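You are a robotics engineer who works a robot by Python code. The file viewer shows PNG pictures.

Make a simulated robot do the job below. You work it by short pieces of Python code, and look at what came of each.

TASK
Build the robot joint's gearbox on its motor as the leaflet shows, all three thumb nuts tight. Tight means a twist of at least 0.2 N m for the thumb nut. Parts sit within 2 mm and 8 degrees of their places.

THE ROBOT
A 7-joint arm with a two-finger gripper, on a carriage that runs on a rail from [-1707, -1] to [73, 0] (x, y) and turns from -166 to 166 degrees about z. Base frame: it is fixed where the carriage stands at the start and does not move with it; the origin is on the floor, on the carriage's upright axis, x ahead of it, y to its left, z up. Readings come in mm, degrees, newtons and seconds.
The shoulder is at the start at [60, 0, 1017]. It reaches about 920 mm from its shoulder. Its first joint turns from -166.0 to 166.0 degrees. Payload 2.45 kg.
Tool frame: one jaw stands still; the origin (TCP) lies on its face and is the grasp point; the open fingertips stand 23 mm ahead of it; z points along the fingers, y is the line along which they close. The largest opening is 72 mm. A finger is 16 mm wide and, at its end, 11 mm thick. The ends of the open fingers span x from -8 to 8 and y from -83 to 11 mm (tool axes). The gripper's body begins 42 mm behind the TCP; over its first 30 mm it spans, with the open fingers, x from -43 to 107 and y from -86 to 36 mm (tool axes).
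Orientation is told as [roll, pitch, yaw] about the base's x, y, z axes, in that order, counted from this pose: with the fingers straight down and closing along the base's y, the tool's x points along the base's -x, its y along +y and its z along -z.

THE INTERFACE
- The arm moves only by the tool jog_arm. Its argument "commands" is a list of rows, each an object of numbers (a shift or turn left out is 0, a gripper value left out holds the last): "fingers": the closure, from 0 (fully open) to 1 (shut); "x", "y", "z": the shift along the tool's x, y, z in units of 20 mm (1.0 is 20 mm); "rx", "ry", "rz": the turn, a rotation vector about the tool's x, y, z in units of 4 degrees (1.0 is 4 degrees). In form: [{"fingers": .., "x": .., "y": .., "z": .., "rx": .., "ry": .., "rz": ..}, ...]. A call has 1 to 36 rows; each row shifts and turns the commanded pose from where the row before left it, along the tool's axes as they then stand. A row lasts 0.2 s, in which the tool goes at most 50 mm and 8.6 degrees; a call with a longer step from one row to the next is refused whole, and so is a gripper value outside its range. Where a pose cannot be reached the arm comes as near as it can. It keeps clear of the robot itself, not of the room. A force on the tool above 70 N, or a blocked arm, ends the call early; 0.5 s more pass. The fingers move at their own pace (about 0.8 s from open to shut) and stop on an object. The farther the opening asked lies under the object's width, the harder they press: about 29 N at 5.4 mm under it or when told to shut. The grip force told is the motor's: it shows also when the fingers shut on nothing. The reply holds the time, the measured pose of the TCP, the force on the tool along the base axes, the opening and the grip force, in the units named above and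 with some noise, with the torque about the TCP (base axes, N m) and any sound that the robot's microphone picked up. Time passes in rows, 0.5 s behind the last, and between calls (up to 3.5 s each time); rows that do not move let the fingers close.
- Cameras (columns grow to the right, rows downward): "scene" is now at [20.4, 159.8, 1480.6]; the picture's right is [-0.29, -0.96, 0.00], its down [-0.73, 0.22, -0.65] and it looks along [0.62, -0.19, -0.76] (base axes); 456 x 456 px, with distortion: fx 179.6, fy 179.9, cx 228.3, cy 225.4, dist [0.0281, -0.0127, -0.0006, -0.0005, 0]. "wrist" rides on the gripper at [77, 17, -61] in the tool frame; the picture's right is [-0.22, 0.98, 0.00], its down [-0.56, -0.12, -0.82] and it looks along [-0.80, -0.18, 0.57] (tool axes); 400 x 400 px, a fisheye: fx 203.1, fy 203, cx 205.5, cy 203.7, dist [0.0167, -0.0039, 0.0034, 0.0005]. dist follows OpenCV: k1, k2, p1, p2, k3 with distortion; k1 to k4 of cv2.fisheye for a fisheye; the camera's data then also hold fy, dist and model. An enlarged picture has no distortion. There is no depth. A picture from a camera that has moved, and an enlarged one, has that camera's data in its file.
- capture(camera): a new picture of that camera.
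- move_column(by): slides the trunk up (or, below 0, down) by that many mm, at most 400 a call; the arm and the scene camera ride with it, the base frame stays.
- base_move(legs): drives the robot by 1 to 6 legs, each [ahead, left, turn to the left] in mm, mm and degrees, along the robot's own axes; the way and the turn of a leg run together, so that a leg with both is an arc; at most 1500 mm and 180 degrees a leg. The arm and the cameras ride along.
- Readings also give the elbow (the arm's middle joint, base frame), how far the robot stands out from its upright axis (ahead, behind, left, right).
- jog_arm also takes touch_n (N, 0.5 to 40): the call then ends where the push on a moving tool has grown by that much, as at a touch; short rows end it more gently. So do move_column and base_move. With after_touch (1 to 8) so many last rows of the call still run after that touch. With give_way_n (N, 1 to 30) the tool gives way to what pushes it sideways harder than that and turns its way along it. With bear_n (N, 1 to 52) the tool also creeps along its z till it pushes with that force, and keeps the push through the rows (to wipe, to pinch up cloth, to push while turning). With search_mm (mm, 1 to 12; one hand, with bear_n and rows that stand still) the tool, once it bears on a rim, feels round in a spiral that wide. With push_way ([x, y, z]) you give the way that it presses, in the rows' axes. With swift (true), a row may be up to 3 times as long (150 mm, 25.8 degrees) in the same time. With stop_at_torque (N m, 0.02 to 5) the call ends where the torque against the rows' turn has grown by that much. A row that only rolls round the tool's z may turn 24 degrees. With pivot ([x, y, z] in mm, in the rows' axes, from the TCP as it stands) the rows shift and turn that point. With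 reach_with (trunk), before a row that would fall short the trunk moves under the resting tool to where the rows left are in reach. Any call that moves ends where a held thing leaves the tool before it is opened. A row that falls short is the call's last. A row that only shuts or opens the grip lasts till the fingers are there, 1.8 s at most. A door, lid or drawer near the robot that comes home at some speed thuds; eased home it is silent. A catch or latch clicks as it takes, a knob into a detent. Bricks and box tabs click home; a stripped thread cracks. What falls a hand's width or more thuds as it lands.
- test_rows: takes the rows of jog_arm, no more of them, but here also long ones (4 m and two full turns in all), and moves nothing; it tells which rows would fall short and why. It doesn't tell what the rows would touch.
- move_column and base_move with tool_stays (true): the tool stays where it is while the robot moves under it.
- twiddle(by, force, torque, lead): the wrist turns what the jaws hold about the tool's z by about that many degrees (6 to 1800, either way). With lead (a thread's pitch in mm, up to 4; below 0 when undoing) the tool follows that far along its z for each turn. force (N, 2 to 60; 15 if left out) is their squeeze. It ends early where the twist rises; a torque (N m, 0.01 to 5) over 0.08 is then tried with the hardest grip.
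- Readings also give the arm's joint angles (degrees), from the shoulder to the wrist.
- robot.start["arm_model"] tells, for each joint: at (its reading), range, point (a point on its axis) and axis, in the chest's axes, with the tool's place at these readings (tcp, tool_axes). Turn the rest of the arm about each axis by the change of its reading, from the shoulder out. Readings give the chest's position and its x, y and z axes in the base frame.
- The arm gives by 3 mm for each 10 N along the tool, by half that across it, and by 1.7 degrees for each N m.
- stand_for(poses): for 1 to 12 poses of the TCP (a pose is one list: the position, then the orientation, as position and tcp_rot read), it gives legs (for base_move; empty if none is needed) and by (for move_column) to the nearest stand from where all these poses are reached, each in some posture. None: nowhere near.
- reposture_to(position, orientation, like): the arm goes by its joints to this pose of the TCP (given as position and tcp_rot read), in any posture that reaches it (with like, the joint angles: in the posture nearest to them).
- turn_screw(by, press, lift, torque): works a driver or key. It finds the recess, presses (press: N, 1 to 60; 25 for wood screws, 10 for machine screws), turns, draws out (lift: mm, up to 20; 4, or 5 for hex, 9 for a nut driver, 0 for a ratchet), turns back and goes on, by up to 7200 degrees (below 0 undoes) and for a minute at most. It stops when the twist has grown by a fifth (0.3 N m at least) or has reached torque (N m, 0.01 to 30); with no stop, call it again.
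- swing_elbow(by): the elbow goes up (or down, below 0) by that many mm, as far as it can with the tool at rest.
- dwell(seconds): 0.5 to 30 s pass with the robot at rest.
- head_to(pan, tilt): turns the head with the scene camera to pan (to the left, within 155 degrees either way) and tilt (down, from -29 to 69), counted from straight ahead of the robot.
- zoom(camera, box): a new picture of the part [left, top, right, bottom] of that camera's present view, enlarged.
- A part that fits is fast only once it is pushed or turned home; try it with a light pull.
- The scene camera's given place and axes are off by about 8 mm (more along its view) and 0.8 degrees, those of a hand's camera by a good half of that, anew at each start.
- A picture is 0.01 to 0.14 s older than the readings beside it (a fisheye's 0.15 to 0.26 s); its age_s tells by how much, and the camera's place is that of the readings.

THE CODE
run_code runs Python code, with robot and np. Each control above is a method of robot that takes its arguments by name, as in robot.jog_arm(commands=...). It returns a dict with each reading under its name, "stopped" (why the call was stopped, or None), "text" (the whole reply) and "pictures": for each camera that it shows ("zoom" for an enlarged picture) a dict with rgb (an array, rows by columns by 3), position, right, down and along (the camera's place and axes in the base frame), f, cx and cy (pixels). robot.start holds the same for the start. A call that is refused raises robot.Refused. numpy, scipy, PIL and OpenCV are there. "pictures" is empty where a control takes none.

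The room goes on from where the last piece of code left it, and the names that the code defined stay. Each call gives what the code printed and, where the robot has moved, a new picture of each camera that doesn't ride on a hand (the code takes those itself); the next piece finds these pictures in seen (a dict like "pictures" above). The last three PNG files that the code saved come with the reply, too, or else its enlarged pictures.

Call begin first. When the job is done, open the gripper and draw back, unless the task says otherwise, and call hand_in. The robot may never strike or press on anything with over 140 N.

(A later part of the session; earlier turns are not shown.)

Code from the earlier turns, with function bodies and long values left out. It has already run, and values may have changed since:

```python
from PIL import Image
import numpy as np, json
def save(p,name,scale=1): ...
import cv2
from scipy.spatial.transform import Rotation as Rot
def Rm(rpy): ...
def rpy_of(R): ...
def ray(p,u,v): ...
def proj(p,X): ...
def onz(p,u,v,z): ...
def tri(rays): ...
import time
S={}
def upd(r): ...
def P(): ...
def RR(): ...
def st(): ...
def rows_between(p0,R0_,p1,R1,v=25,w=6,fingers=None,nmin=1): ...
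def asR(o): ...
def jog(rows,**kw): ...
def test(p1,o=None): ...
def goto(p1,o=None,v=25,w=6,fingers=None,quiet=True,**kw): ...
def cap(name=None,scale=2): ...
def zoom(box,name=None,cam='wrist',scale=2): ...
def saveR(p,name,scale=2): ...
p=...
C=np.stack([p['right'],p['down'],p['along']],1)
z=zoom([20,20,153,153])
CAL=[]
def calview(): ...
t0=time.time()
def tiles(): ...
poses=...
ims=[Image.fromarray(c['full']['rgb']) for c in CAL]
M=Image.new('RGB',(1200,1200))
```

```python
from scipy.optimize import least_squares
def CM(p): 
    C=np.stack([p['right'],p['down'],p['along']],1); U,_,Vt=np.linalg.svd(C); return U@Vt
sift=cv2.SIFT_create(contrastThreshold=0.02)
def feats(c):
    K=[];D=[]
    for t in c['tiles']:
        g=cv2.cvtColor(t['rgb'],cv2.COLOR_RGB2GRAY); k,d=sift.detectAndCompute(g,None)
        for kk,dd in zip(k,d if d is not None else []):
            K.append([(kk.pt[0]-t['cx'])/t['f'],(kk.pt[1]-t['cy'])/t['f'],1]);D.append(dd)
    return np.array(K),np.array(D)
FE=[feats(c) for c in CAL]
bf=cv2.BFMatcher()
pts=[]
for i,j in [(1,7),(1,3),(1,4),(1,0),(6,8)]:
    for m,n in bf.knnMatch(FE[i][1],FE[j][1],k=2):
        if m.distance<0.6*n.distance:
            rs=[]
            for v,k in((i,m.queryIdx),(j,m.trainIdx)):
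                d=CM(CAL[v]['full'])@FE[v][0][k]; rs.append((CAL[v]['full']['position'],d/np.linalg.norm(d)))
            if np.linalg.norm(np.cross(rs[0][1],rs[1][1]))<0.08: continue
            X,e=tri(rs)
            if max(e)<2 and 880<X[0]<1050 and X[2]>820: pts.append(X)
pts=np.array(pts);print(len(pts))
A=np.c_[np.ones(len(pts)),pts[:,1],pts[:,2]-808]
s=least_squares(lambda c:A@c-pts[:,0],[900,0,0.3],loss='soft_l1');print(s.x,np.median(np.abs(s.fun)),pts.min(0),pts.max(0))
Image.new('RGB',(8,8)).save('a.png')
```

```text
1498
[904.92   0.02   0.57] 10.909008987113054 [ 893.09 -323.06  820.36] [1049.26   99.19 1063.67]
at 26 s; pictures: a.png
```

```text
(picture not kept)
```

```python
MT=[]
for i in range(len(CAL)):
  for j in range(i+1,len(CAL)):
    a=[];b=[]
    for m,n in bf.knnMatch(FE[i][1],FE[j][1],k=2):
        if m.distance<0.65*n.distance: a.append(FE[i][0][m.queryIdx]);b.append(FE[j][0][m.trainIdx])
    a=np.array(a);b=np.array(b)
    mv=np.linalg.norm(a-b,axis=1)>0.01; a=a[mv];b=b[mv]
    H,inl=cv2.findHomography(a[:,:2]*500,b[:,:2]*500,cv2.RANSAC,1.5)
    inl=inl[:,0]>0
    if inl.sum()>25: MT.append((i,j,a[inl],b[inl]))
print([(i,j,len(a)) for i,j,a,b in MT])
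Cn=np.array([[-0.2153,-0.5616,-0.799],[0.9766,-0.1253,-0.1751],[-0.0018,-0.8179,0.5754]]);U,_,Vt=np.linalg.svd(Cn);Cn=U@Vt
cn=np.array([77,17,-61.])
def base_pose(c,mode):
    if mode=='cam': return np.array(c['full']['position']),CM(c['full'])
    return c['tcp']+c['R']@cn,c['R']@Cn
def resid(poses,pl):
    out=[]
    n=np.array([1,-pl[1],-pl[2]]);d0=pl[0]-808*pl[2]
    for i,j,a,b in MT:
        o,C=poses[i];d=a@C.T;X=o+d*((d0-n@o)/(d@n))[:,None]
        o,C=poses[j];q=(X-o)@C; q/=np.linalg.norm(q,axis=1)[:,None]
        out.append(((q-b/np.linalg.norm(b,axis=1)[:,None])*600).ravel())
    return np.concatenate(out)
def he(x,mode): 
    return [(o+C@x[:3],C@Rot.from_rotvec(np.radians(x[3:6])).as_matrix()) for o,C in (base_pose(c,mode) for c in CAL)]
SOL={}
for mode in('cam','tcp'):
    s=least_squares(lambda x:resid(he(x,mode),x[6:]),[0]*6+[900,0,0.4],loss='soft_l1');SOL[mode]=s.x
    print(mode,s.x.round(3).tolist(),np.sqrt(np.mean(s.fun**2)))
    def fr(y):
        ps=[(o+y[9+6*k:12+6*k],Rot.from_rotvec(np.radians(y[12+6*k:15+6*k])).as_matrix()@C) for k,(o,C) in enumerate(he(y[:6],mode))]
        return np.r_[resid(ps,y[6:9]),(y[9:].reshape(-1,6)/np.array([1,1,1,.1,.1,.1])).ravel()*0.5]
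    s2=least_squares(fr,np.r_[s.x,np.zeros(6*len(CAL))],loss='soft_l1',max_nfev=20)
    print(s2.x[:9].round(3).tolist(),np.sqrt(np.mean(s2.fun**2)));print(s2.x[9:].reshape(-1,6))
Image.new('RGB',(8,8)).save('a.png')
```

```text
[(0, 1, 451), (0, 2, 243), (0, 3, 342), (0, 4, 354), (0, 5, 287), (0, 6, 233), (0, 7, 406), (0, 8, 295), (1, 2, 250), (1, 3, 510), (1, 4, 626), (1, 5, 268), (1, 6, 441), (1, 7, 657), (1, 8, 509), (2, 3, 498), (2, 4, 216), (2, 5, 250), (2, 6, 249), (2, 7, 388), (2, 8, 152), (3, 4, 350), (3, 5, 210), (3, 6, 347), (3, 7, 514), (3, 8, 317), (4, 5, 369), (4, 6, 234), (4, 7, 347), (4, 8, 320), (5, 6, 167), (5, 7, 241), (5, 8, 180), (6, 7, 227), (6, 8, 283), (7, 8, 454)]
cam [-3.924, 2.618, 9.765, -0.258, 0.006, -0.547, 904.278, -0.015, 0.577] 0.8973709153692617
[-6.193, 1.165, 9.976, -0.41, 0.176, -0.501, 903.602, -0.012, 0.578] 0.2752858320867186
[[-0.7   0.63 -0.41 -0.09 -0.05 -0.09]
 [ 0.82 -0.65 -0.6  -0.   -0.11 -0.01]
 [-0.52  0.24  0.23  0.03  0.01  0.05]
 [ 0.55  0.25  0.06 -0.03  0.03 -0.06]
 [-0.37 -0.12 -0.13  0.03  0.09  0.01]
 [-0.41  0.62  0.14  0.09 -0.07  0.04]
 [-0.6  -0.58  0.28  0.08  0.1   0.01]
 [ 0.57  0.12  0.23 -0.02 -0.05  0.02]
 [ 0.72 -0.53  0.17 -0.08  0.05  0.01]]
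tcp [-5.815, 3.196, 7.201, -0.203, 0.1, -0.432, 907.987, -0.008, 0.576] 0.7705883162088192
[-4.492, 3.082, 7.548, -0.316, 0.131, -0.46, 904.608, -0.015, 0.581] 0.2753292618897743
[[-0.88  0.05 -0.69 -0.05 -0.    0.05]
 [-0.09 -1.25  0.2  -0.01  0.01  0.09]
 [-0.12  0.33  0.06  0.02 -0.07 -0.05]
 [-0.19  0.17 -0.35  0.11  0.04  0.09]
 [ 0.15 -0.14  0.17  0.01  0.    0.02]
 [ 0.07 -0.08  0.47  0.04  0.07 -0.01]
 [ 0.1   0.52  1.06  0.04  0.13 -0.04]
 [ 0.57 -0.23 -0.32 -0.05 -0.07 -0.01]
 [ 0.33  0.48 -0.52 -0.1  -0.1  -0.17]]
at 26 s; pictures: a.png
```

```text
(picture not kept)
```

```python
def mix(pos,C,tcp,R,w,wr):
    o=w*np.array(pos)+(1-w)*(tcp+R@cn)
    C2=R@Cn; rv=Rot.from_matrix(C@C2.T).as_rotvec()
    return o,Rot.from_rotvec(rv*wr).as_matrix()@C2
def he2(x,w,wr):
    out=[]
    for c in CAL:
        o,C=mix(c['full']['position'],CM(c['full']),c['tcp'],c['R'],w,wr)
        out.append((o+C@x[:3],C@Rot.from_rotvec(np.radians(x[3:6])).as_matrix()))
    return out
for w,wr in[(0,0),(.5,.5),(.5,1),(0,1),(1,0),(.3,.5),(.7,.5)]:
    s=least_squares(lambda x:resid(he2(x,w,wr),x[6:]),SOL['cam'],loss='soft_l1')
    print(w,wr,s.x.round(3).tolist(),np.sqrt(np.mean(s.fun**2)))
for c in CAL:
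    print(c['R'].T@(c['full']['position']-c['tcp']), np.degrees(Rot.from_matrix((c['R']@Cn).T@CM(c['full'])).as_rotvec()), c['full']['position']-c['tcp']-c['R']@cn)
Image.new('RGB',(8,8)).save('a.png')
```

```text
0 0 [-5.815, 3.196, 7.201, -0.203, 0.1, -0.432, 907.987, -0.008, 0.576] 0.7705883284717192
0.5 0.5 [-4.883, 2.903, 8.493, -0.219, 0.052, -0.482, 906.017, -0.012, 0.577] 0.6865698664904428
0.5 1 [-3.721, 4.177, 8.564, -0.214, 0.049, -0.586, 904.78, -0.014, 0.579] 0.907064084170346
0 1 [-3.487, 5.682, 7.194, -0.181, 0.066, -0.634, 905.537, -0.012, 0.582] 1.1709691796152164
1 0 [-6.495, 0.649, 9.832, -0.184, 0.071, -0.36, 906.553, -0.011, 0.571] 1.2353749108056769
0.3 0.5 [-4.741, 3.506, 8.005, -0.207, 0.06, -0.5, 906.252, -0.011, 0.577] 0.6921630723772755
0.7 0.5 [-5.004, 2.321, 8.97, -0.229, 0.041, -0.465, 905.791, -0.012, 0.576] 0.7408689055667677
[ 77.52  16.17 -62.08] [-0.  0.  0.] [-0.99 -0.83  0.67]
[ 77.6   16.77 -63.74] [ 0.06 -0.06 -0.05] [-1.89 -0.23  2.07]
[ 77.77  17.65 -62.94] [-0.08 -0.22 -0.15] [-1.8  -0.47  1.14]
[ 78.11  17.25 -63.22] [-0.01  0.07  0.07] [-1.9  -0.7   1.44]
[ 76.54  17.96 -62.01] [-0.13 -0.2   0.05] [0.2  1.3  0.66]
[ 75.71  17.46 -61.69] [-0.03 -0.19 -0.06] [0.8  0.   1.31]
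[ 75.86  18.56 -63.46] [-0.04 -0.23  0.03] [0.92 1.55 2.56]
[ 77.36  16.83 -62.28] [-0.11 -0.18 -0.01] [-0.77 -0.17  1.08]
[ 76.84  18.3  -61.63] [-0.24 -0.29  0.16] [0.33 1.26 0.65]
at 26 s; pictures: a.png
```

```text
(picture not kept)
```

```python
HX=np.array([-4.883,2.903,8.493,-0.219,0.052,-0.482])
HR=Rot.from_rotvec(np.radians(HX[3:])).as_matrix()
CT=cn+np.array([0,0.2,-0.8])+Cn@HX[:3]; CR=Cn@Rot.from_rotvec(Cn.T@np.radians([-0.03,-0.07,0])).as_matrix()@HR
print(CT)
def setpose(p,o,C):
    q=dict(p); q['position']=np.array(o,float); q['right'],q['down'],q['along']=C[:,0].copy(),C[:,1].copy(),C[:,2].copy(); return q
def fix(p):
    o,C=mix(p['position'],CM(p),p['tcp'],p['R'],.5,.5)
    return setpose(p,o+C@HX[:3],C@HR)
def intool(p): return setpose(p,CT,CR)
def toolpose(q):
    R=CM(q)@CR.T; return q['position']-R@CT,R
def capf(name=None,scale=2): return fix(cap(name,scale))
def zoomf(box,name=None): return fix(zoom(box,name))
FULL=CAL[0]['full']
def curcam():
    return setpose(FULL,P()+RR()@CT,RR()@CR)
def box_at(X,half,cam=None):
    cam=cam or curcam(); u,v=proj(cam,X)
    u=np.clip(u,half,400-half);v=np.clip(v,half,400-half)
    return [u-half,v-half,u+half,v+half]
def look(X,half=34,name=None): return zoomf(box_at(X,half),name)
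def lookt(Xt,half=34,name=None): return zoomf(box_at(Xt,half,intool(FULL)),name)
def overlay(p,curves=(),pts=(),name=None,scale=2,rot=False):
    im=cv2.resize(p['rgb'],None,fx=scale,fy=scale,interpolation=cv2.INTER_CUBIC)
    cols=[(255,0,0),(0,255,0),(0,255,255),(255,0,255),(255,255,0)]
    for k,c in enumerate(curves):
        uv=(np.atleast_2d(proj(p,c))+0.5)*scale-0.5
        if np.all(np.abs(uv)<2e4): cv2.polylines(im,[np.round(uv*16).astype(np.int32)],False,cols[k%5],1,cv2.LINE_AA,4)
    for X in pts:
        uv=(proj(p,X)+0.5)*scale-0.5
        if np.all(np.abs(uv)<2e4): cv2.drawMarker(im,(int(round(uv[0])),int(round(uv[1]))),(255,0,0),cv2.MARKER_CROSS,9,1)
    if rot: im=im[::-1,::-1].copy()
    if name: Image.fromarray(im).save(name)
    return im
def circ(c,r,n=(0,0,1),N=72):
    n=np.array(n,float);n/=np.linalg.norm(n); a=np.cross([0,1,0],n) if abs(n[1])<0.9 else np.cross([0,0,1],n); a/=np.linalg.norm(a);b=np.cross(n,a)
    t=np.linspace(0,2*np.pi,N+1)[:,None]; return np.array(c,float)+r*(np.cos(t)*a+np.sin(t)*b)
def sheet(ims,name,cols=2):
    h,w=ims[0].shape[:2]; rows=(len(ims)+cols-1)//cols
    M=np.zeros((rows*h,cols*w,3),np.uint8)
    for i,im in enumerate(ims): M[i//cols*h:i//cols*h+h,i%cols*w:i%cols*w+w]=im
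    Image.fromarray(M).save(name)
def grip(f,n=1,**kw): return jog([dict(fingers=float(f))]*n,**kw)
tipF=[[8,0,0],[8,0,23],[8,11,23],[-8,11,23],[-8,0,23],[8,0,23],[-8,0,23],[-8,0,0],[8,0,0]]
def tipM(op): return [[8,-op,0],[8,-op,23],[8,-op-11,23],[-8,-op-11,23],[-8,-op,23],[8,-op,23],[-8,-op,23],[-8,-op,0],[8,-op,0]]
ims=[]
z=zoom([60,110,280,280]); overlay(intool(z),[tipF,tipM(72)],name='a.png')
grip(0.7,3); print(st()); z=zoom([150,120,270,240]); overlay(intool(z),[tipF,tipM(S['opening'])],name='b.png')
grip(1,3); print(st()); z=zoom([150,120,270,240]); overlay(intool(z),[tipF,tipM(S['opening'])],name='c.png')
grip(0,3)
```

```text
[ 69.64  10.58 -59.28]
t=27.5 p=[639.4, -0.4, 998.9] r=[0.0, -14.9, -15.0] F=[-0.9, 0.0, -0.4] T=[0.02, 0.03, 0.0] op=21.7 gf=0.2 stop=None
t=28.5 p=[639.4, -0.4, 998.9] r=[0.0, -14.9, -15.1] F=[-0.4, -0.5, 0.2] T=[-0.03, -0.01, -0.02] op=0.1 gf=22.7 stop=None
at 30 s; pictures: scene, a.png, b.png, c.png
```

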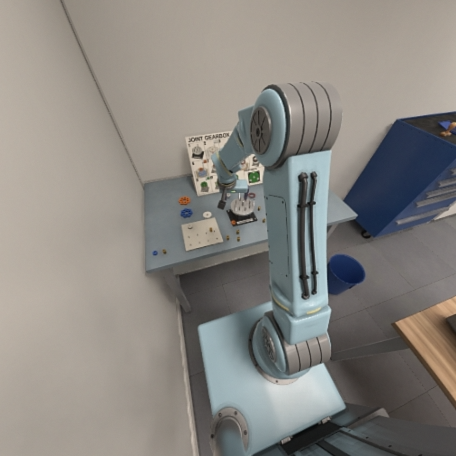

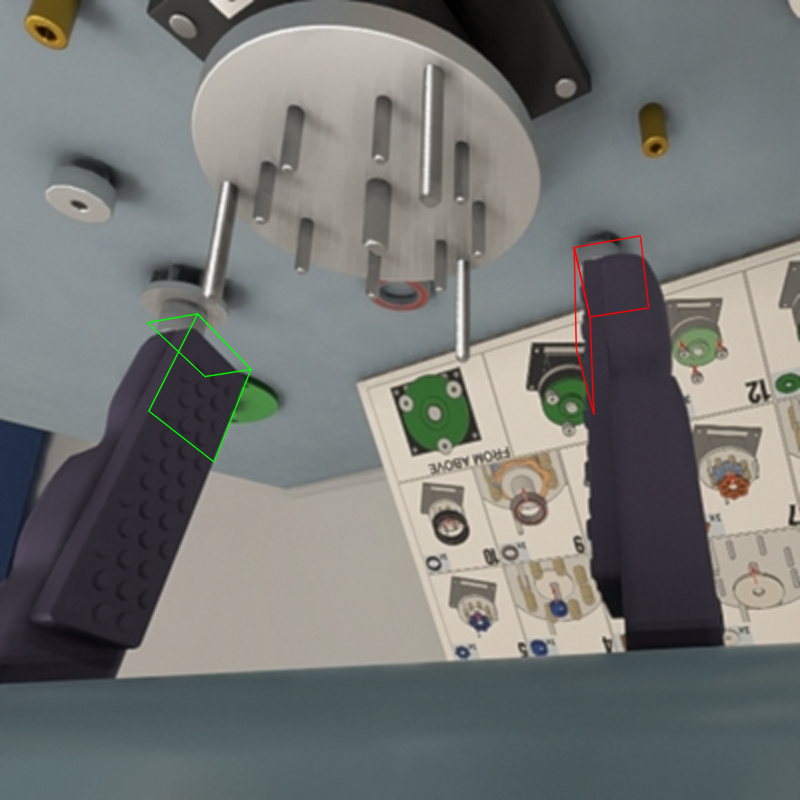

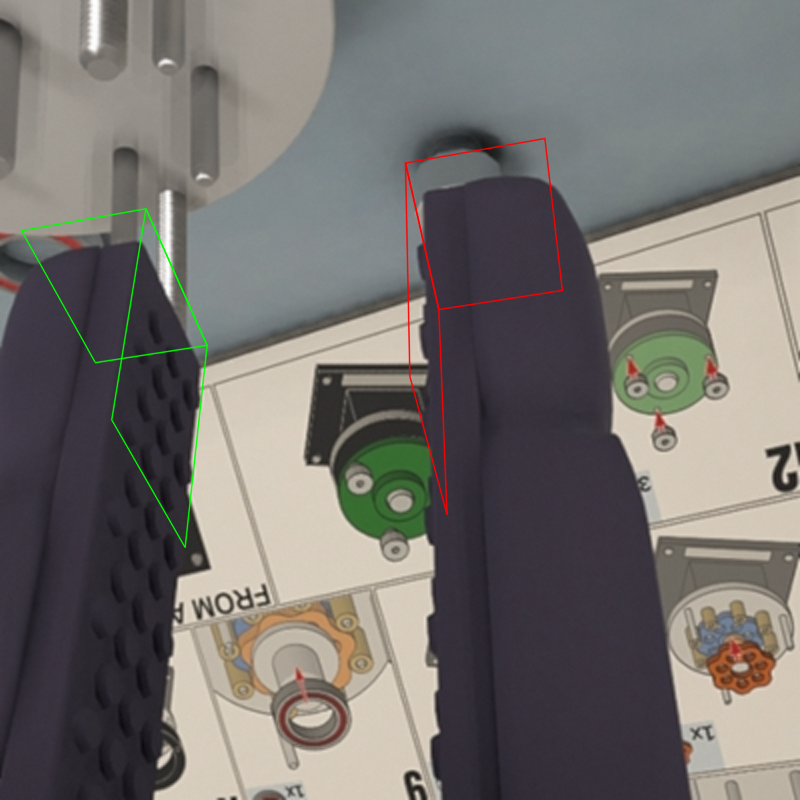

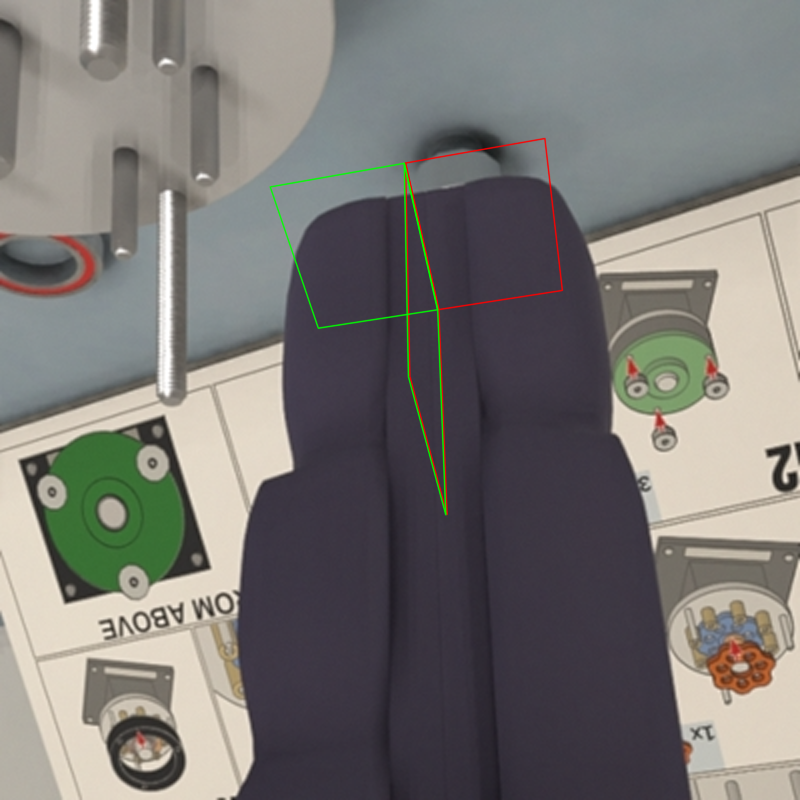

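```python
FZ=[]
for f in (0,0.5,0.85):
    grip(f,3); op=S['opening']; z=intool(lookt([0,-op,20],30)); FZ.append((op,z))
    print(op)
for (op,z),n in zip(FZ,'abc'):
    g=(255*(z['rgb']/255.)**0.55).astype(np.uint8); save(dict(rgb=g),n+'.png',2)
grip(0,3)
```

```text
71.5
35.6
10.9
at 34 s; pictures: scene, a.png, b.png, c.png
```

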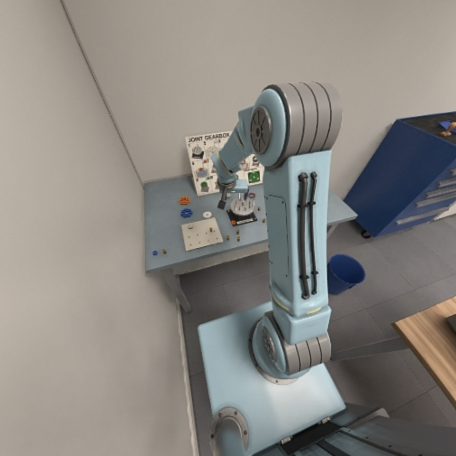

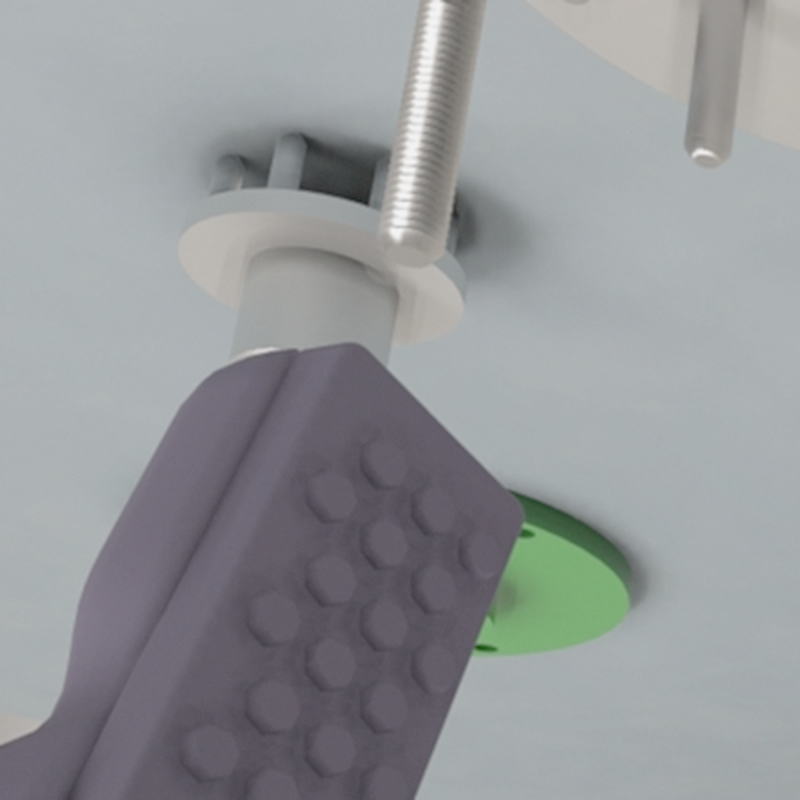

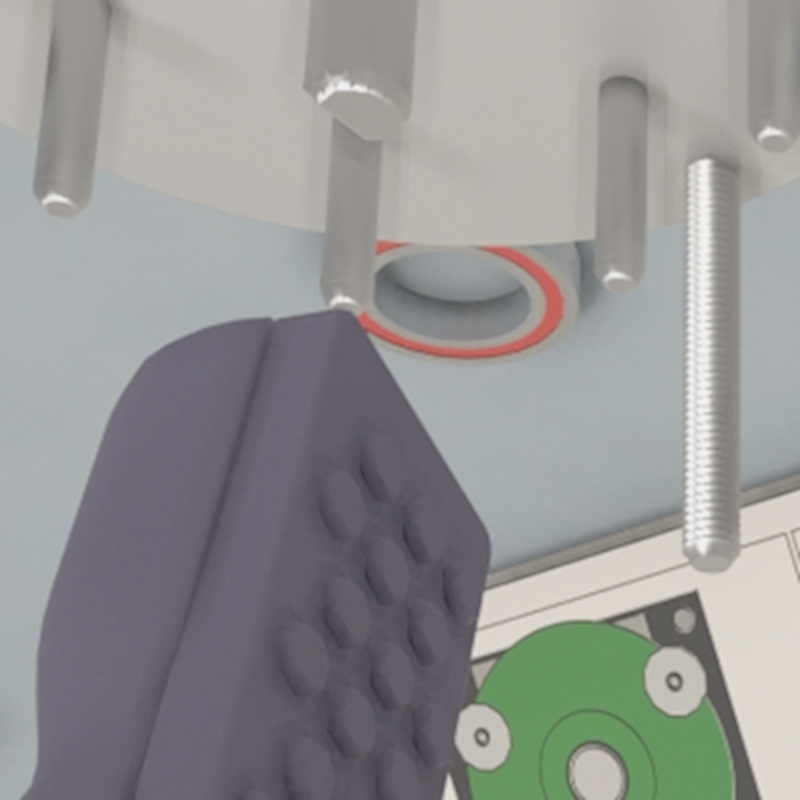

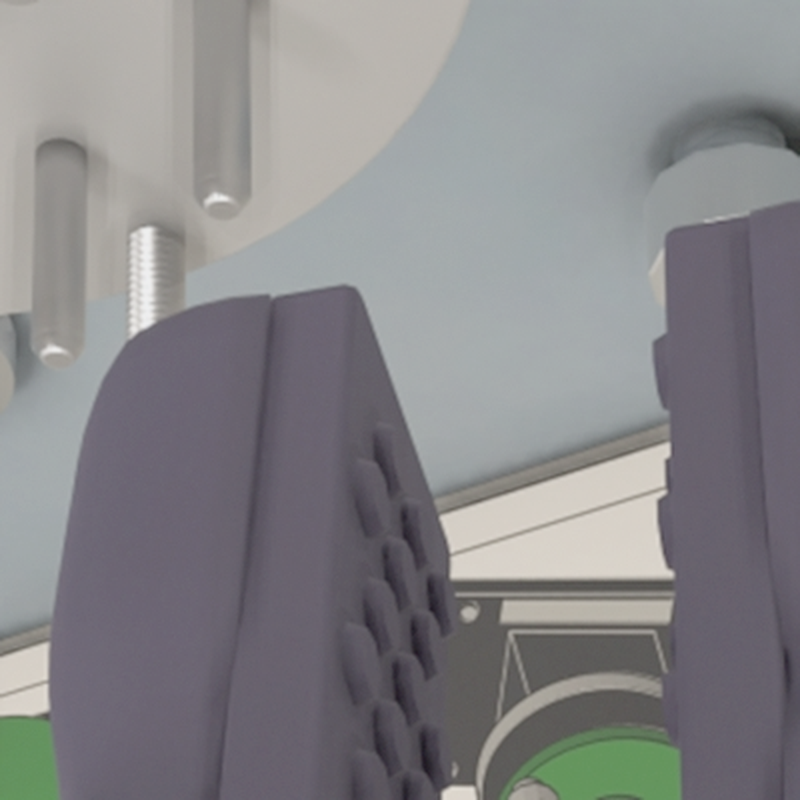

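```python
def h(u,v,s=2): return (u+0.5)/s-0.5,(v+0.5)/s-0.5
for nm,uv in dict(near=[(361,341),(349,308),(355,285)],far=[(527,512),(493,545),(451,555)],seam=[(299,350),(273,319),(271,295)]).items():
    rs=[]
    for (op,z),(u,v) in zip(FZ,uv):
        o,d=ray(z,*h(u,v)); rs.append((o+[0,op,0],d))
    print(nm,tri(rs))
for u,v in[(665,229),(751,212)]:
    o,d=ray(FZ[2][1],*h(u,v)); print(o+d*(6.5-o[0])/d[0])
Image.new('RGB',(8,8)).save('a.png')
```

```text
near (array([ 7.06, -0.34, 20.15]), [0.06683923669253819, 0.13098691547589855, 0.07253793648649441])
far (array([-7.85, -0.15, 19.76]), [0.12477486954538712, 0.14775901563125296, 0.0595595055901801])
seam (array([ 7.77, -3.49, 19.43]), [0.03976536566340132, 0.09039983655076161, 0.059563564843919274])
[ 6.5   1.15 21.01]
[ 6.5   4.53 21.14]
at 34 s; pictures: a.png
```

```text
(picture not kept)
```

```python
MV=[]
for p_,o_,n in [([690,-85,985],[0,0,0],'a'),([690,-85,985],[0,0,75],'b'),([690,-110,985],[0,0,-75],'c')]:
    print(test(p_,o_))
    goto(p_,o_); upd(robot.dwell(seconds=0.5)); print(st(),S['joint angles'])
    z=look([690,-97,885],68,n+'.png'); MV.append(z)
```

```text
every row is in reach
t=36.0 p=[689.4, -86.2, 984.4] r=[0.0, -0.1, 0.0] F=[-0.3, -0.1, 0.6] T=[0.0, 0.02, -0.03] op=71.5 gf=0.0 stop=None [16.5, 37.8, 12.4, 86.9, -27.1, 65.9, -19.5]
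every row is in reach
t=39.4 p=[691.5, -82.5, 986.1] r=[0.0, 0.1, 74.8] F=[0.5, 0.3, 0.1] T=[0.01, 0.03, -0.02] op=71.5 gf=0.0 stop=None [25.8, 40.2, 28.2, 86.3, -40.0, 69.0, -86.2]
every row is in reach
t=45.4 p=[689.9, -110.9, 984.8] r=[0.3, 0.1, -74.5] F=[0.2, -0.1, 0.0] T=[-0.04, 0.0, 0.03] op=71.5 gf=0.1 stop=None [7.1, 38.0, -6.7, 85.7, -12.8, 66.2, 41.2]
at 45 s; pictures: scene, a.png, b.png, c.png
```

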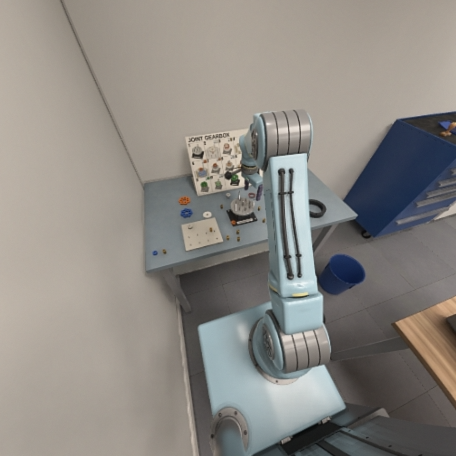

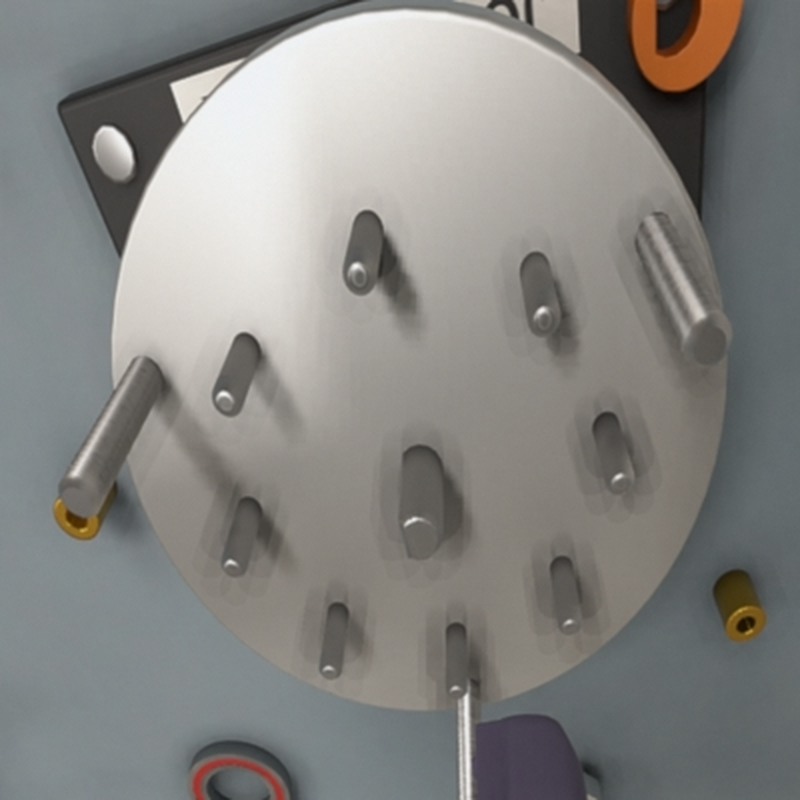

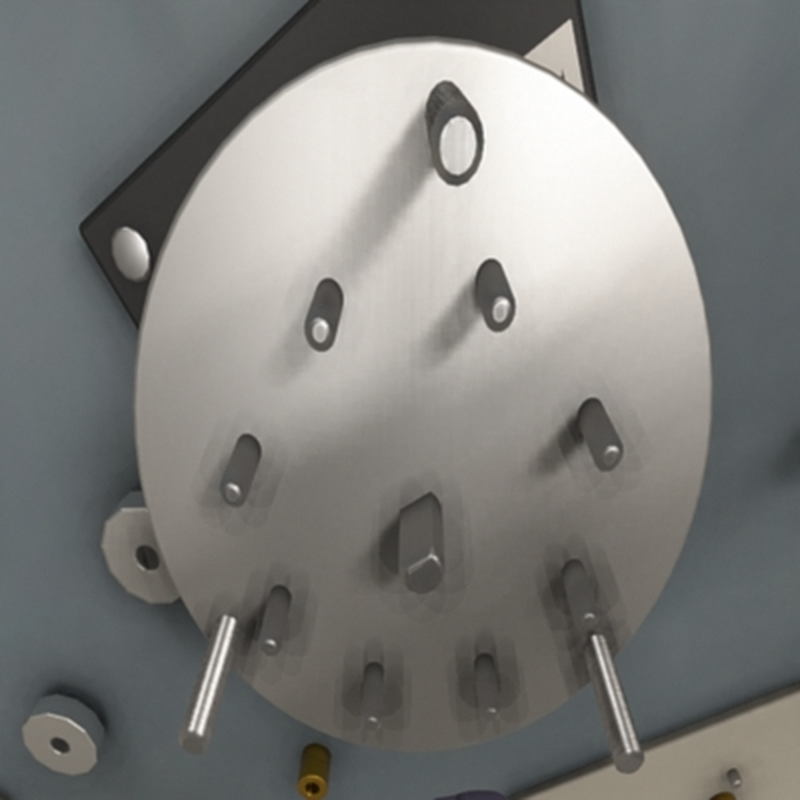

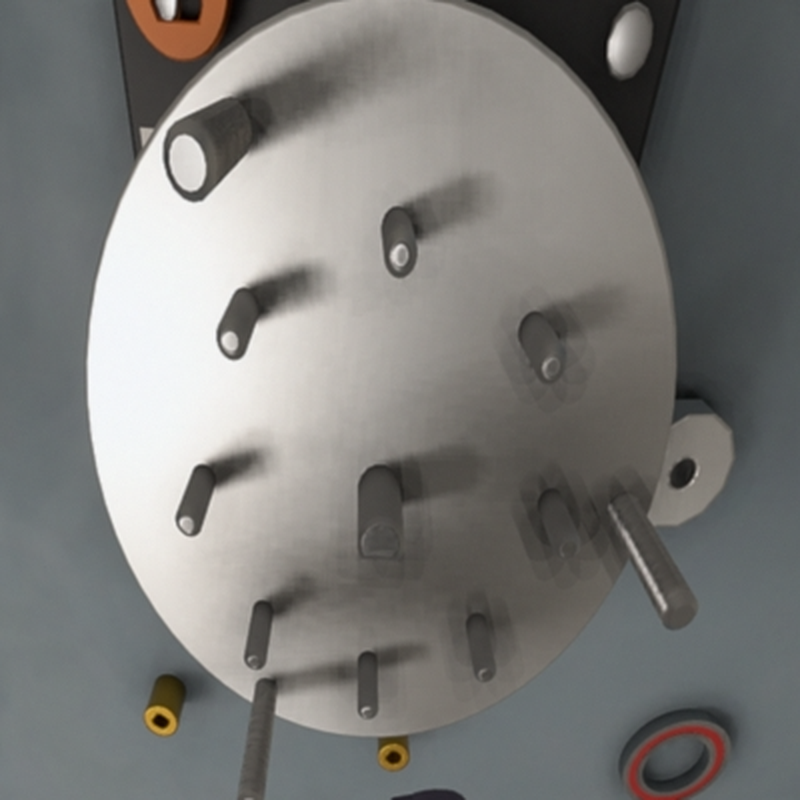

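```python
pinuv=[[(358,274),(543,318),(620,481),(570,626),(457,689),(330,671),(233,568),(225,401)],
[(321,330),(501,309),(611,456),(590,620),(493,715),(374,724),(271,647),(233,492)],
[(400,255),(551,368),(568,549),(486,675),(368,712),(255,662),(187,524),(230,341)]]
studuv=[[(708,344),(80,498)],[(458,147),(193,742),(629,760)],[(187,162),(679,610)]]
shuv=[(420,536),(424,574),(379,540)]
sh,e=tri([ray(z,*h(*uv)) for z,uv in zip(MV,shuv)]);print('shaft',sh,e)
def group(uvs,zz,n):
    G=[]
    for z,l in zip(MV,uvs):
        for uv in l:
            X=onz(z,*h(*uv),zz); 
            for g in G:
                if np.linalg.norm(g[0]-X)<13: g[1].append((z,h(*uv)));break
            else: G.append((X,[(z,h(*uv))]))
    return G
GP=group(pinuv,sh[2]-2,8);GS=group(studuv,sh[2]+25,3)
for G in(GP,GS):
    for X,l in G:
        if len(l)>1:
            Y,e=tri([ray(z,*uv) for z,uv in l]); d=Y-sh
            print(Y,np.round(e,2),round(np.hypot(*d[:2]),2),round(np.degrees(np.arctan2(d[1],d[0])),1))
Image.new('RGB',(8,8)).save('a.png')
```

```text
shaft [687.2  -94.16 903.97] [0.45620700595694275, 0.34154917819114494, 0.4830651676540289]
[651.26 -94.85 900.36] [0.42 0.4  0.65] 35.95 -178.9
[661.72 -69.48 900.31] [0.32 0.54 0.7 ] 35.48 135.9
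[687.1  -58.85 900.38] [0.48 0.66 0.91] 35.32 90.2
[712.42 -69.46 900.74] [0.51 0.58 0.92] 35.3 44.4
[723.22 -94.73 899.85] [0.77 0.51 1.06] 36.02 -0.9
[ 712.8  -120.33  899.94] [0.49 0.54 0.96] 36.6 -45.6
[ 687.32 -130.78  900.22] [0.28 0.57 0.79] 36.61 -89.8
[ 661.86 -120.37  900.26] [0.42 0.52 0.84] 36.46 -134.0
[661.8  -50.37 923.14] [0.09 0.19 0.26] 50.63 120.1
[ 661.32 -138.82  924.36] [0.09 0.09] 51.62 -120.1
[738.98 -94.55 923.35] [0.3 0.3] 51.78 -0.4
at 45 s; pictures: a.png
```

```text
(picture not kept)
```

```python
from scipy.ndimage import map_coordinates, gaussian_filter, gaussian_filter1d
EZ=np.array([0,0,1.])
def frame(n):
    n=np.array(n,float);n=n/np.linalg.norm(n); a=np.cross([0,1,0],n) if abs(n[1])<0.9 else np.cross([0,0,1],n); a/=np.linalg.norm(a); return a,np.cross(n,a),n
def cyl(c,r,h,e='tbs',n=EZ,N=48,solid=True,ch=0):
    # c: centre of the top face; h: depth below it; e: t top rim, b bottom rim, s sides, h hole (top rim only, no solid)
    return dict(c=np.array(c,float),r=r,h=h,e=e,n=np.array(n,float),N=N,solid=solid and e!='h',ch=ch)
def samples(prims,o):
    Xs=[];Ts=[];Id=[]
    for k,q in enumerate(prims):
        if 'X' in q: Xs.append(q['X']);Ts.append(q['T']);Id+=[k]*len(q['X']);continue
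        a,b,n=frame(q['n']);t=(np.arange(q['N'])+0.5)[:,None]*2*np.pi/q['N'];rad=np.cos(t)*a+np.sin(t)*b;tan=-np.sin(t)*a+np.cos(t)*b
        for e in q['e']:
            if e in'th': X=q['c']+(q['r']-q['ch'])*rad;T=tan
            elif e=='b': X=q['c']-q['h']*n+q['r']*rad;T=tan
            elif e=='s':
                d=o-q['c'];d=d-n*(d@n);D=np.linalg.norm(d);u=d/D;v=np.cross(n,u);ca=min(q['r']/D,0.999);sa=np.sqrt(1-ca*ca)
                m=q.get('m',10);zz=np.linspace(0.12,0.92,m)[:,None]*q['h']
                X=np.r_[q['c']+q['r']*(ca*u+sa*v)-zz*n,q['c']+q['r']*(ca*u-sa*v)-zz*n];T=np.tile(n,(2*m,1))
            Xs.append(X);Ts.append(T);Id+=[k]*len(X)
    return np.concatenate(Xs),np.concatenate(Ts),np.array(Id)
def visible(p,X,prims,op=None,Id=None):
    o=p['position'];D=o-X;L=np.linalg.norm(D,axis=1);D=D/L[:,None]
    s=np.r_[np.arange(0.6,12,0.4),np.arange(12,130,1.0)];Q=X[:,None]+D[:,None]*s[None,:,None]
    vis=np.ones(len(X),bool)
    for k,q in enumerate(prims):
        if not q.get('solid'): continue
        n=q['n']/np.linalg.norm(q['n']);W=Q-q['c'];zz=W@n;rr=np.linalg.norm(W-zz[...,None]*n,axis=2)
        mg=np.where(Id==k,-0.1,0.0)[:,None] if Id is not None else -0.1
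        hit=(zz<-0.1)&(zz>-q['h']+0.1)&(rr<q['r']+mg-0.02)
        if q.get('ri'): hit&=rr>q['ri']+0.1
        vis&=~hit.any(1)
    op=p.get('op',op)
    if op is not None:
        t,R=toolpose(p);W=(Q-t)@R;x,y,zz=W[...,0],W[...,1],W[...,2]
        fx=(x>-9.5)&(x<9)&(zz<20.8)
        th=np.where(zz>0,13.5,17)
        vis&=~((fx&(((y>0.3)&(y<th))|((y<-op+0.4)&(y>-op-th))))|((zz<-40)&(x<45))).any(1)
    return vis
def find_edges(p,X,T,rng,thr=1.5):
    uv=np.atleast_2d(proj(p,X));uv2=np.atleast_2d(proj(p,X+0.05*T));t=uv2-uv;t/=np.linalg.norm(t,axis=1)[:,None]+1e-12;nn=np.c_[-t[:,1],t[:,0]]
    if '_g' not in p: p['_g']=[gaussian_filter(np.sqrt(p['rgb'][...,k].astype(float)*255),0.6) for k in range(3)]
    s=np.arange(-rng-2,rng+2.01,0.5);G=np.zeros((len(X),len(s)))
    for g in p['_g']:
        pr=0
        for a in(-1.5,0,1.5):
            q=uv[:,None]+nn[:,None]*s[None,:,None]+t[:,None]*a
            pr=pr+map_coordinates(g,[q[...,1],q[...,0]],order=1,mode='nearest')/3
        G+=(gaussian_filter1d(pr,1.2,axis=1,order=1)*2)**2
    G=np.sqrt(G/3);pk=np.zeros_like(G,bool);pk[:,1:-1]=(G[:,1:-1]>=G[:,:-2])&(G[:,1:-1]>G[:,2:])
    Wt=np.sqrt(G)*pk*np.exp(-0.5*(s/(0.6*rng))**2)*(np.abs(s)<=rng)*(G>thr);k=np.clip(Wt.argmax(1),1,len(s)-2);i=np.arange(len(X))
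    a,b,c=G[i,k-1],G[i,k],G[i,k+1];d=s[k]+0.5*np.clip(0.5*(a-c)/(a-2*b+c-1e-9),-1,1)
    H,Wd=p['rgb'].shape[:2]
    ok=(Wt.max(1)>0)&(uv[:,0]>3)&(uv[:,0]<Wd-4)&(uv[:,1]>3)&(uv[:,1]<H-4)
    return uv+nn*d[:,None],nn,ok,b
def efit(pics,model,x0,rngs=(12,8,5,3,2),prior=None,thr=1.5,show=None,verbose=True,occ=None):
    x=np.array(x0,float);x00=x.copy()
    mod=(lambda x,i:model(x,i)) if model.__code__.co_argcount-len(model.__defaults__ or ())==2 else (lambda x,i:model(x))
    for rng in rngs:
        D=[]
        for i,p in enumerate(pics):
            pr=mod(x,i);X,T,Id=samples(pr,p['position']);v=visible(p,X,pr+(occ or []),Id=Id);e,nn,ok,g=find_edges(p,X,T,rng,thr);m=v&ok
            D.append((m,e[m],nn[m],np.clip(g[m]/6,0.3,1)))
        def res(x):
            out=[]
            for i,(p,(m,e,nn,w)) in enumerate(zip(pics,D)):
                if m.sum()==0: continue
                X,T,Id=samples(mod(x,i),p['position']);out.append(w*np.sum((np.atleast_2d(proj(p,X[m]))-e)*nn,1))
            if prior is not None: out.append((x-x00)/np.array(prior)*0.5)
            return np.concatenate(out)
        s=least_squares(res,x,loss='cauchy',f_scale=max(0.5,rng/4),max_nfev=15,diff_step=None);x=s.x
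    try: sd=np.sqrt(np.diag(np.linalg.inv(s.jac.T@s.jac)))*0.7
    except Exception: sd=x*0
    if verbose: print('fit',np.round(x,2).tolist(),'sd',np.round(sd,2).tolist(),'n',[int(d[0].sum()) for d in D],'med',round(float(np.median(np.abs(s.fun))),2))
    if show:
        ims=[]
        for i,p in enumerate(pics):
            ims.append(draw(p,mod(x,i),occ=occ,scale=2 if len(pics)<=2 else 1.5))
        sheet(ims,show,cols=min(len(ims),2 if len(ims) in(2,4) else 3))
    return x
def draw(p,pr,name=None,occ=None,scale=2):
    im=cv2.resize(p['rgb'],None,fx=scale,fy=scale,interpolation=cv2.INTER_CUBIC)
    X,T,Id=samples(pr,p['position']);v=visible(p,X,pr+(occ or []),Id=Id)
    for u in (np.atleast_2d(proj(p,X[v]))+0.5)*scale-0.5 if v.any() else []:
        if np.abs(u).max()<5000: cv2.circle(im,(int(u[0]*16),int(u[1]*16)),18,(255,0,255),-1,cv2.LINE_AA,4)
    if name: Image.fromarray(im).save(name)
    return im
_zoom0=zoom
def zoom(box,name=None,cam='wrist',scale=2):
    p=_zoom0(box,name,cam,scale); p['op']=S['opening']; return p
for z in MV: z['op']=71.5
def pol(r,a,z=0): return np.array([r*np.cos(np.radians(a)),r*np.sin(np.radians(a)),z])
def m0(x,i):
    c=np.array([x[0],x[1],x[2]])+(x[8+3*i:11+3*i])
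    pr=[cyl(c,x[3],8,'t',N=120)]
    for k in range(8): pr.append(cyl(c+pol(36,45*k+x[6],18),x[4],18,'sb',N=16))
    for k in range(3): pr.append(cyl(c+pol(x[7],120*k+x[6],41),x[5],41,'sb',N=16))
    return pr
for zz in(876,880,884): print([np.round(onz(MV[0],*h(*uv),zz)-[687.2,-94.8,0],1).tolist() for uv in[(412,9),(112,340),(430,711),(367,232)]])
Image.new('RGB',(8,8)).save('a.png')
```

```text
[[-56.3, 12.1, 876.0], [-31.4, -48.9, 876.0], [57.3, -11.4, 876.0], [-35.7, -0.6, 876.0]]
[[-56.6, 12.2, 880.0], [-32.3, -47.2, 880.0], [54.3, -10.6, 880.0], [-36.4, -0.1, 880.0]]
[[-56.9, 12.4, 884.0], [-33.2, -45.6, 884.0], [51.3, -9.9, 884.0], [-37.2, 0.4, 884.0]]
at 45 s; pictures: a.png
```

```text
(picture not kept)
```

```python
def m0(x,i):
    c=np.array([x[0],x[1],x[2]])+(x[8+3*i:11+3*i])
    pr=[cyl(c,x[3],8,'t',N=120)]
    for k in range(8): pr.append(cyl(c+pol(x[17],45*k+x[6],21),x[4],21,'sb',N=16))
    for k in range(3): pr.append(cyl(c+pol(x[7],120*k+x[6],44),x[5],44,'sb',N=16))
    return pr
x=efit(MV,m0,[687.2,-94.8,878,58,2.5,3,0,51.5]+[0]*9+[36],rngs=(8,6,4,3,2,2),prior=[5]*8+[0.6]*9+[5],show='a.png')
```

```text
fit [687.3, -94.84, 877.62, 57.54, 2.44, 2.9, -0.07, 51.46, -0.29, -0.18, -0.19, -0.06, 0.22, -0.02, 0.72, -0.03, 0.22, 35.96] sd [0.81, 0.56, 1.91, 0.64, 0.03, 0.04, 0.02, 0.57, 0.76, 0.54, 0.55, 0.71, 0.91, 0.54, 0.78, 0.7, 0.55, 0.4] n [405, 394, 424] med 0.17
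at 45 s; pictures: a.png
```

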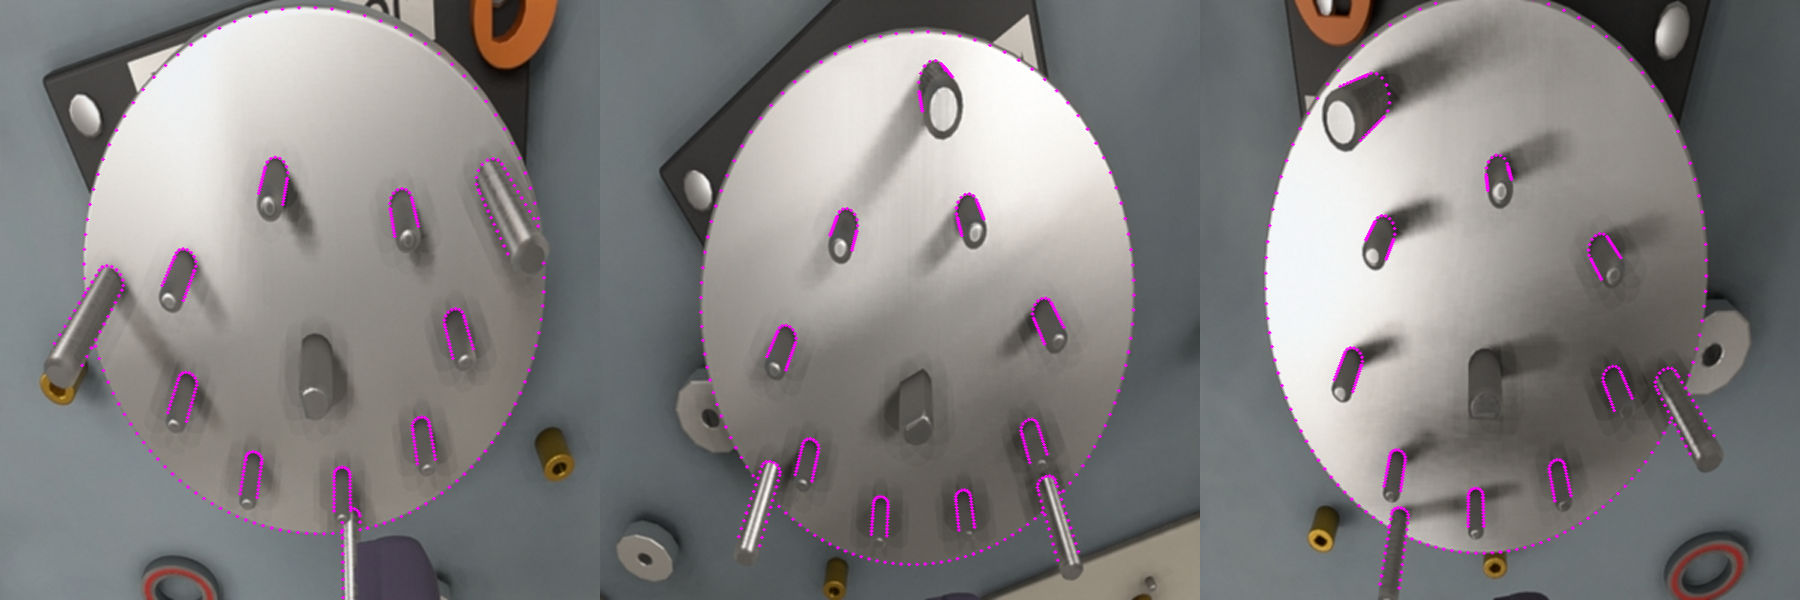

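```python
MC=np.array([687.3,-94.85,877.6])
def ortho(p,c,half,name=None,n=800,gam=1.0,curves=()):
    # top view at height c[2]; up = +x, left = +y
    g=np.linspace(half,-half,n);Y,X=np.meshgrid(g,g);W=np.stack([X.ravel()+c[0],Y.ravel()+c[1],np.full(n*n,c[2])],1)
    uv=proj(p,W).reshape(n,n,2).astype(np.float32);im=cv2.remap(p['rgb'],uv[...,0],uv[...,1],cv2.INTER_CUBIC)
    if gam!=1: im=(255*(im/255.)**gam).astype(np.uint8)
    for cv in curves:
        cv=np.array(cv);q=np.c_[(half-(cv[:,1]-c[1])),(half-(cv[:,0]-c[0]))]*(n-1)/(2*half)
        cv2.polylines(im,[np.round(q*16).astype(np.int32)],False,(255,0,255),1,cv2.LINE_AA,4)
    if name: Image.fromarray(im).save(name)
    return im
goto([670,-70,975],[0,0,-75]); upd(robot.dwell(seconds=0.5))
z1=look(MC+[0,0,15],20); 
goto([680,-70,975],[0,0,40]); upd(robot.dwell(seconds=0.5))
z2=look(MC+[0,0,15],20); 
goto([640,-35,975],[0,0,0]); upd(robot.dwell(seconds=0.5))
z3=look(MC+[0,0,15],20); zo=look([638,-36,822],30,'b.png'); capf('c.png')
sheet([overlay(z,scale=1.5) for z in(z1,z2,z3)],'a.png',3)
```

```text
at 54 s; pictures: scene, b.png, c.png, a.png
```

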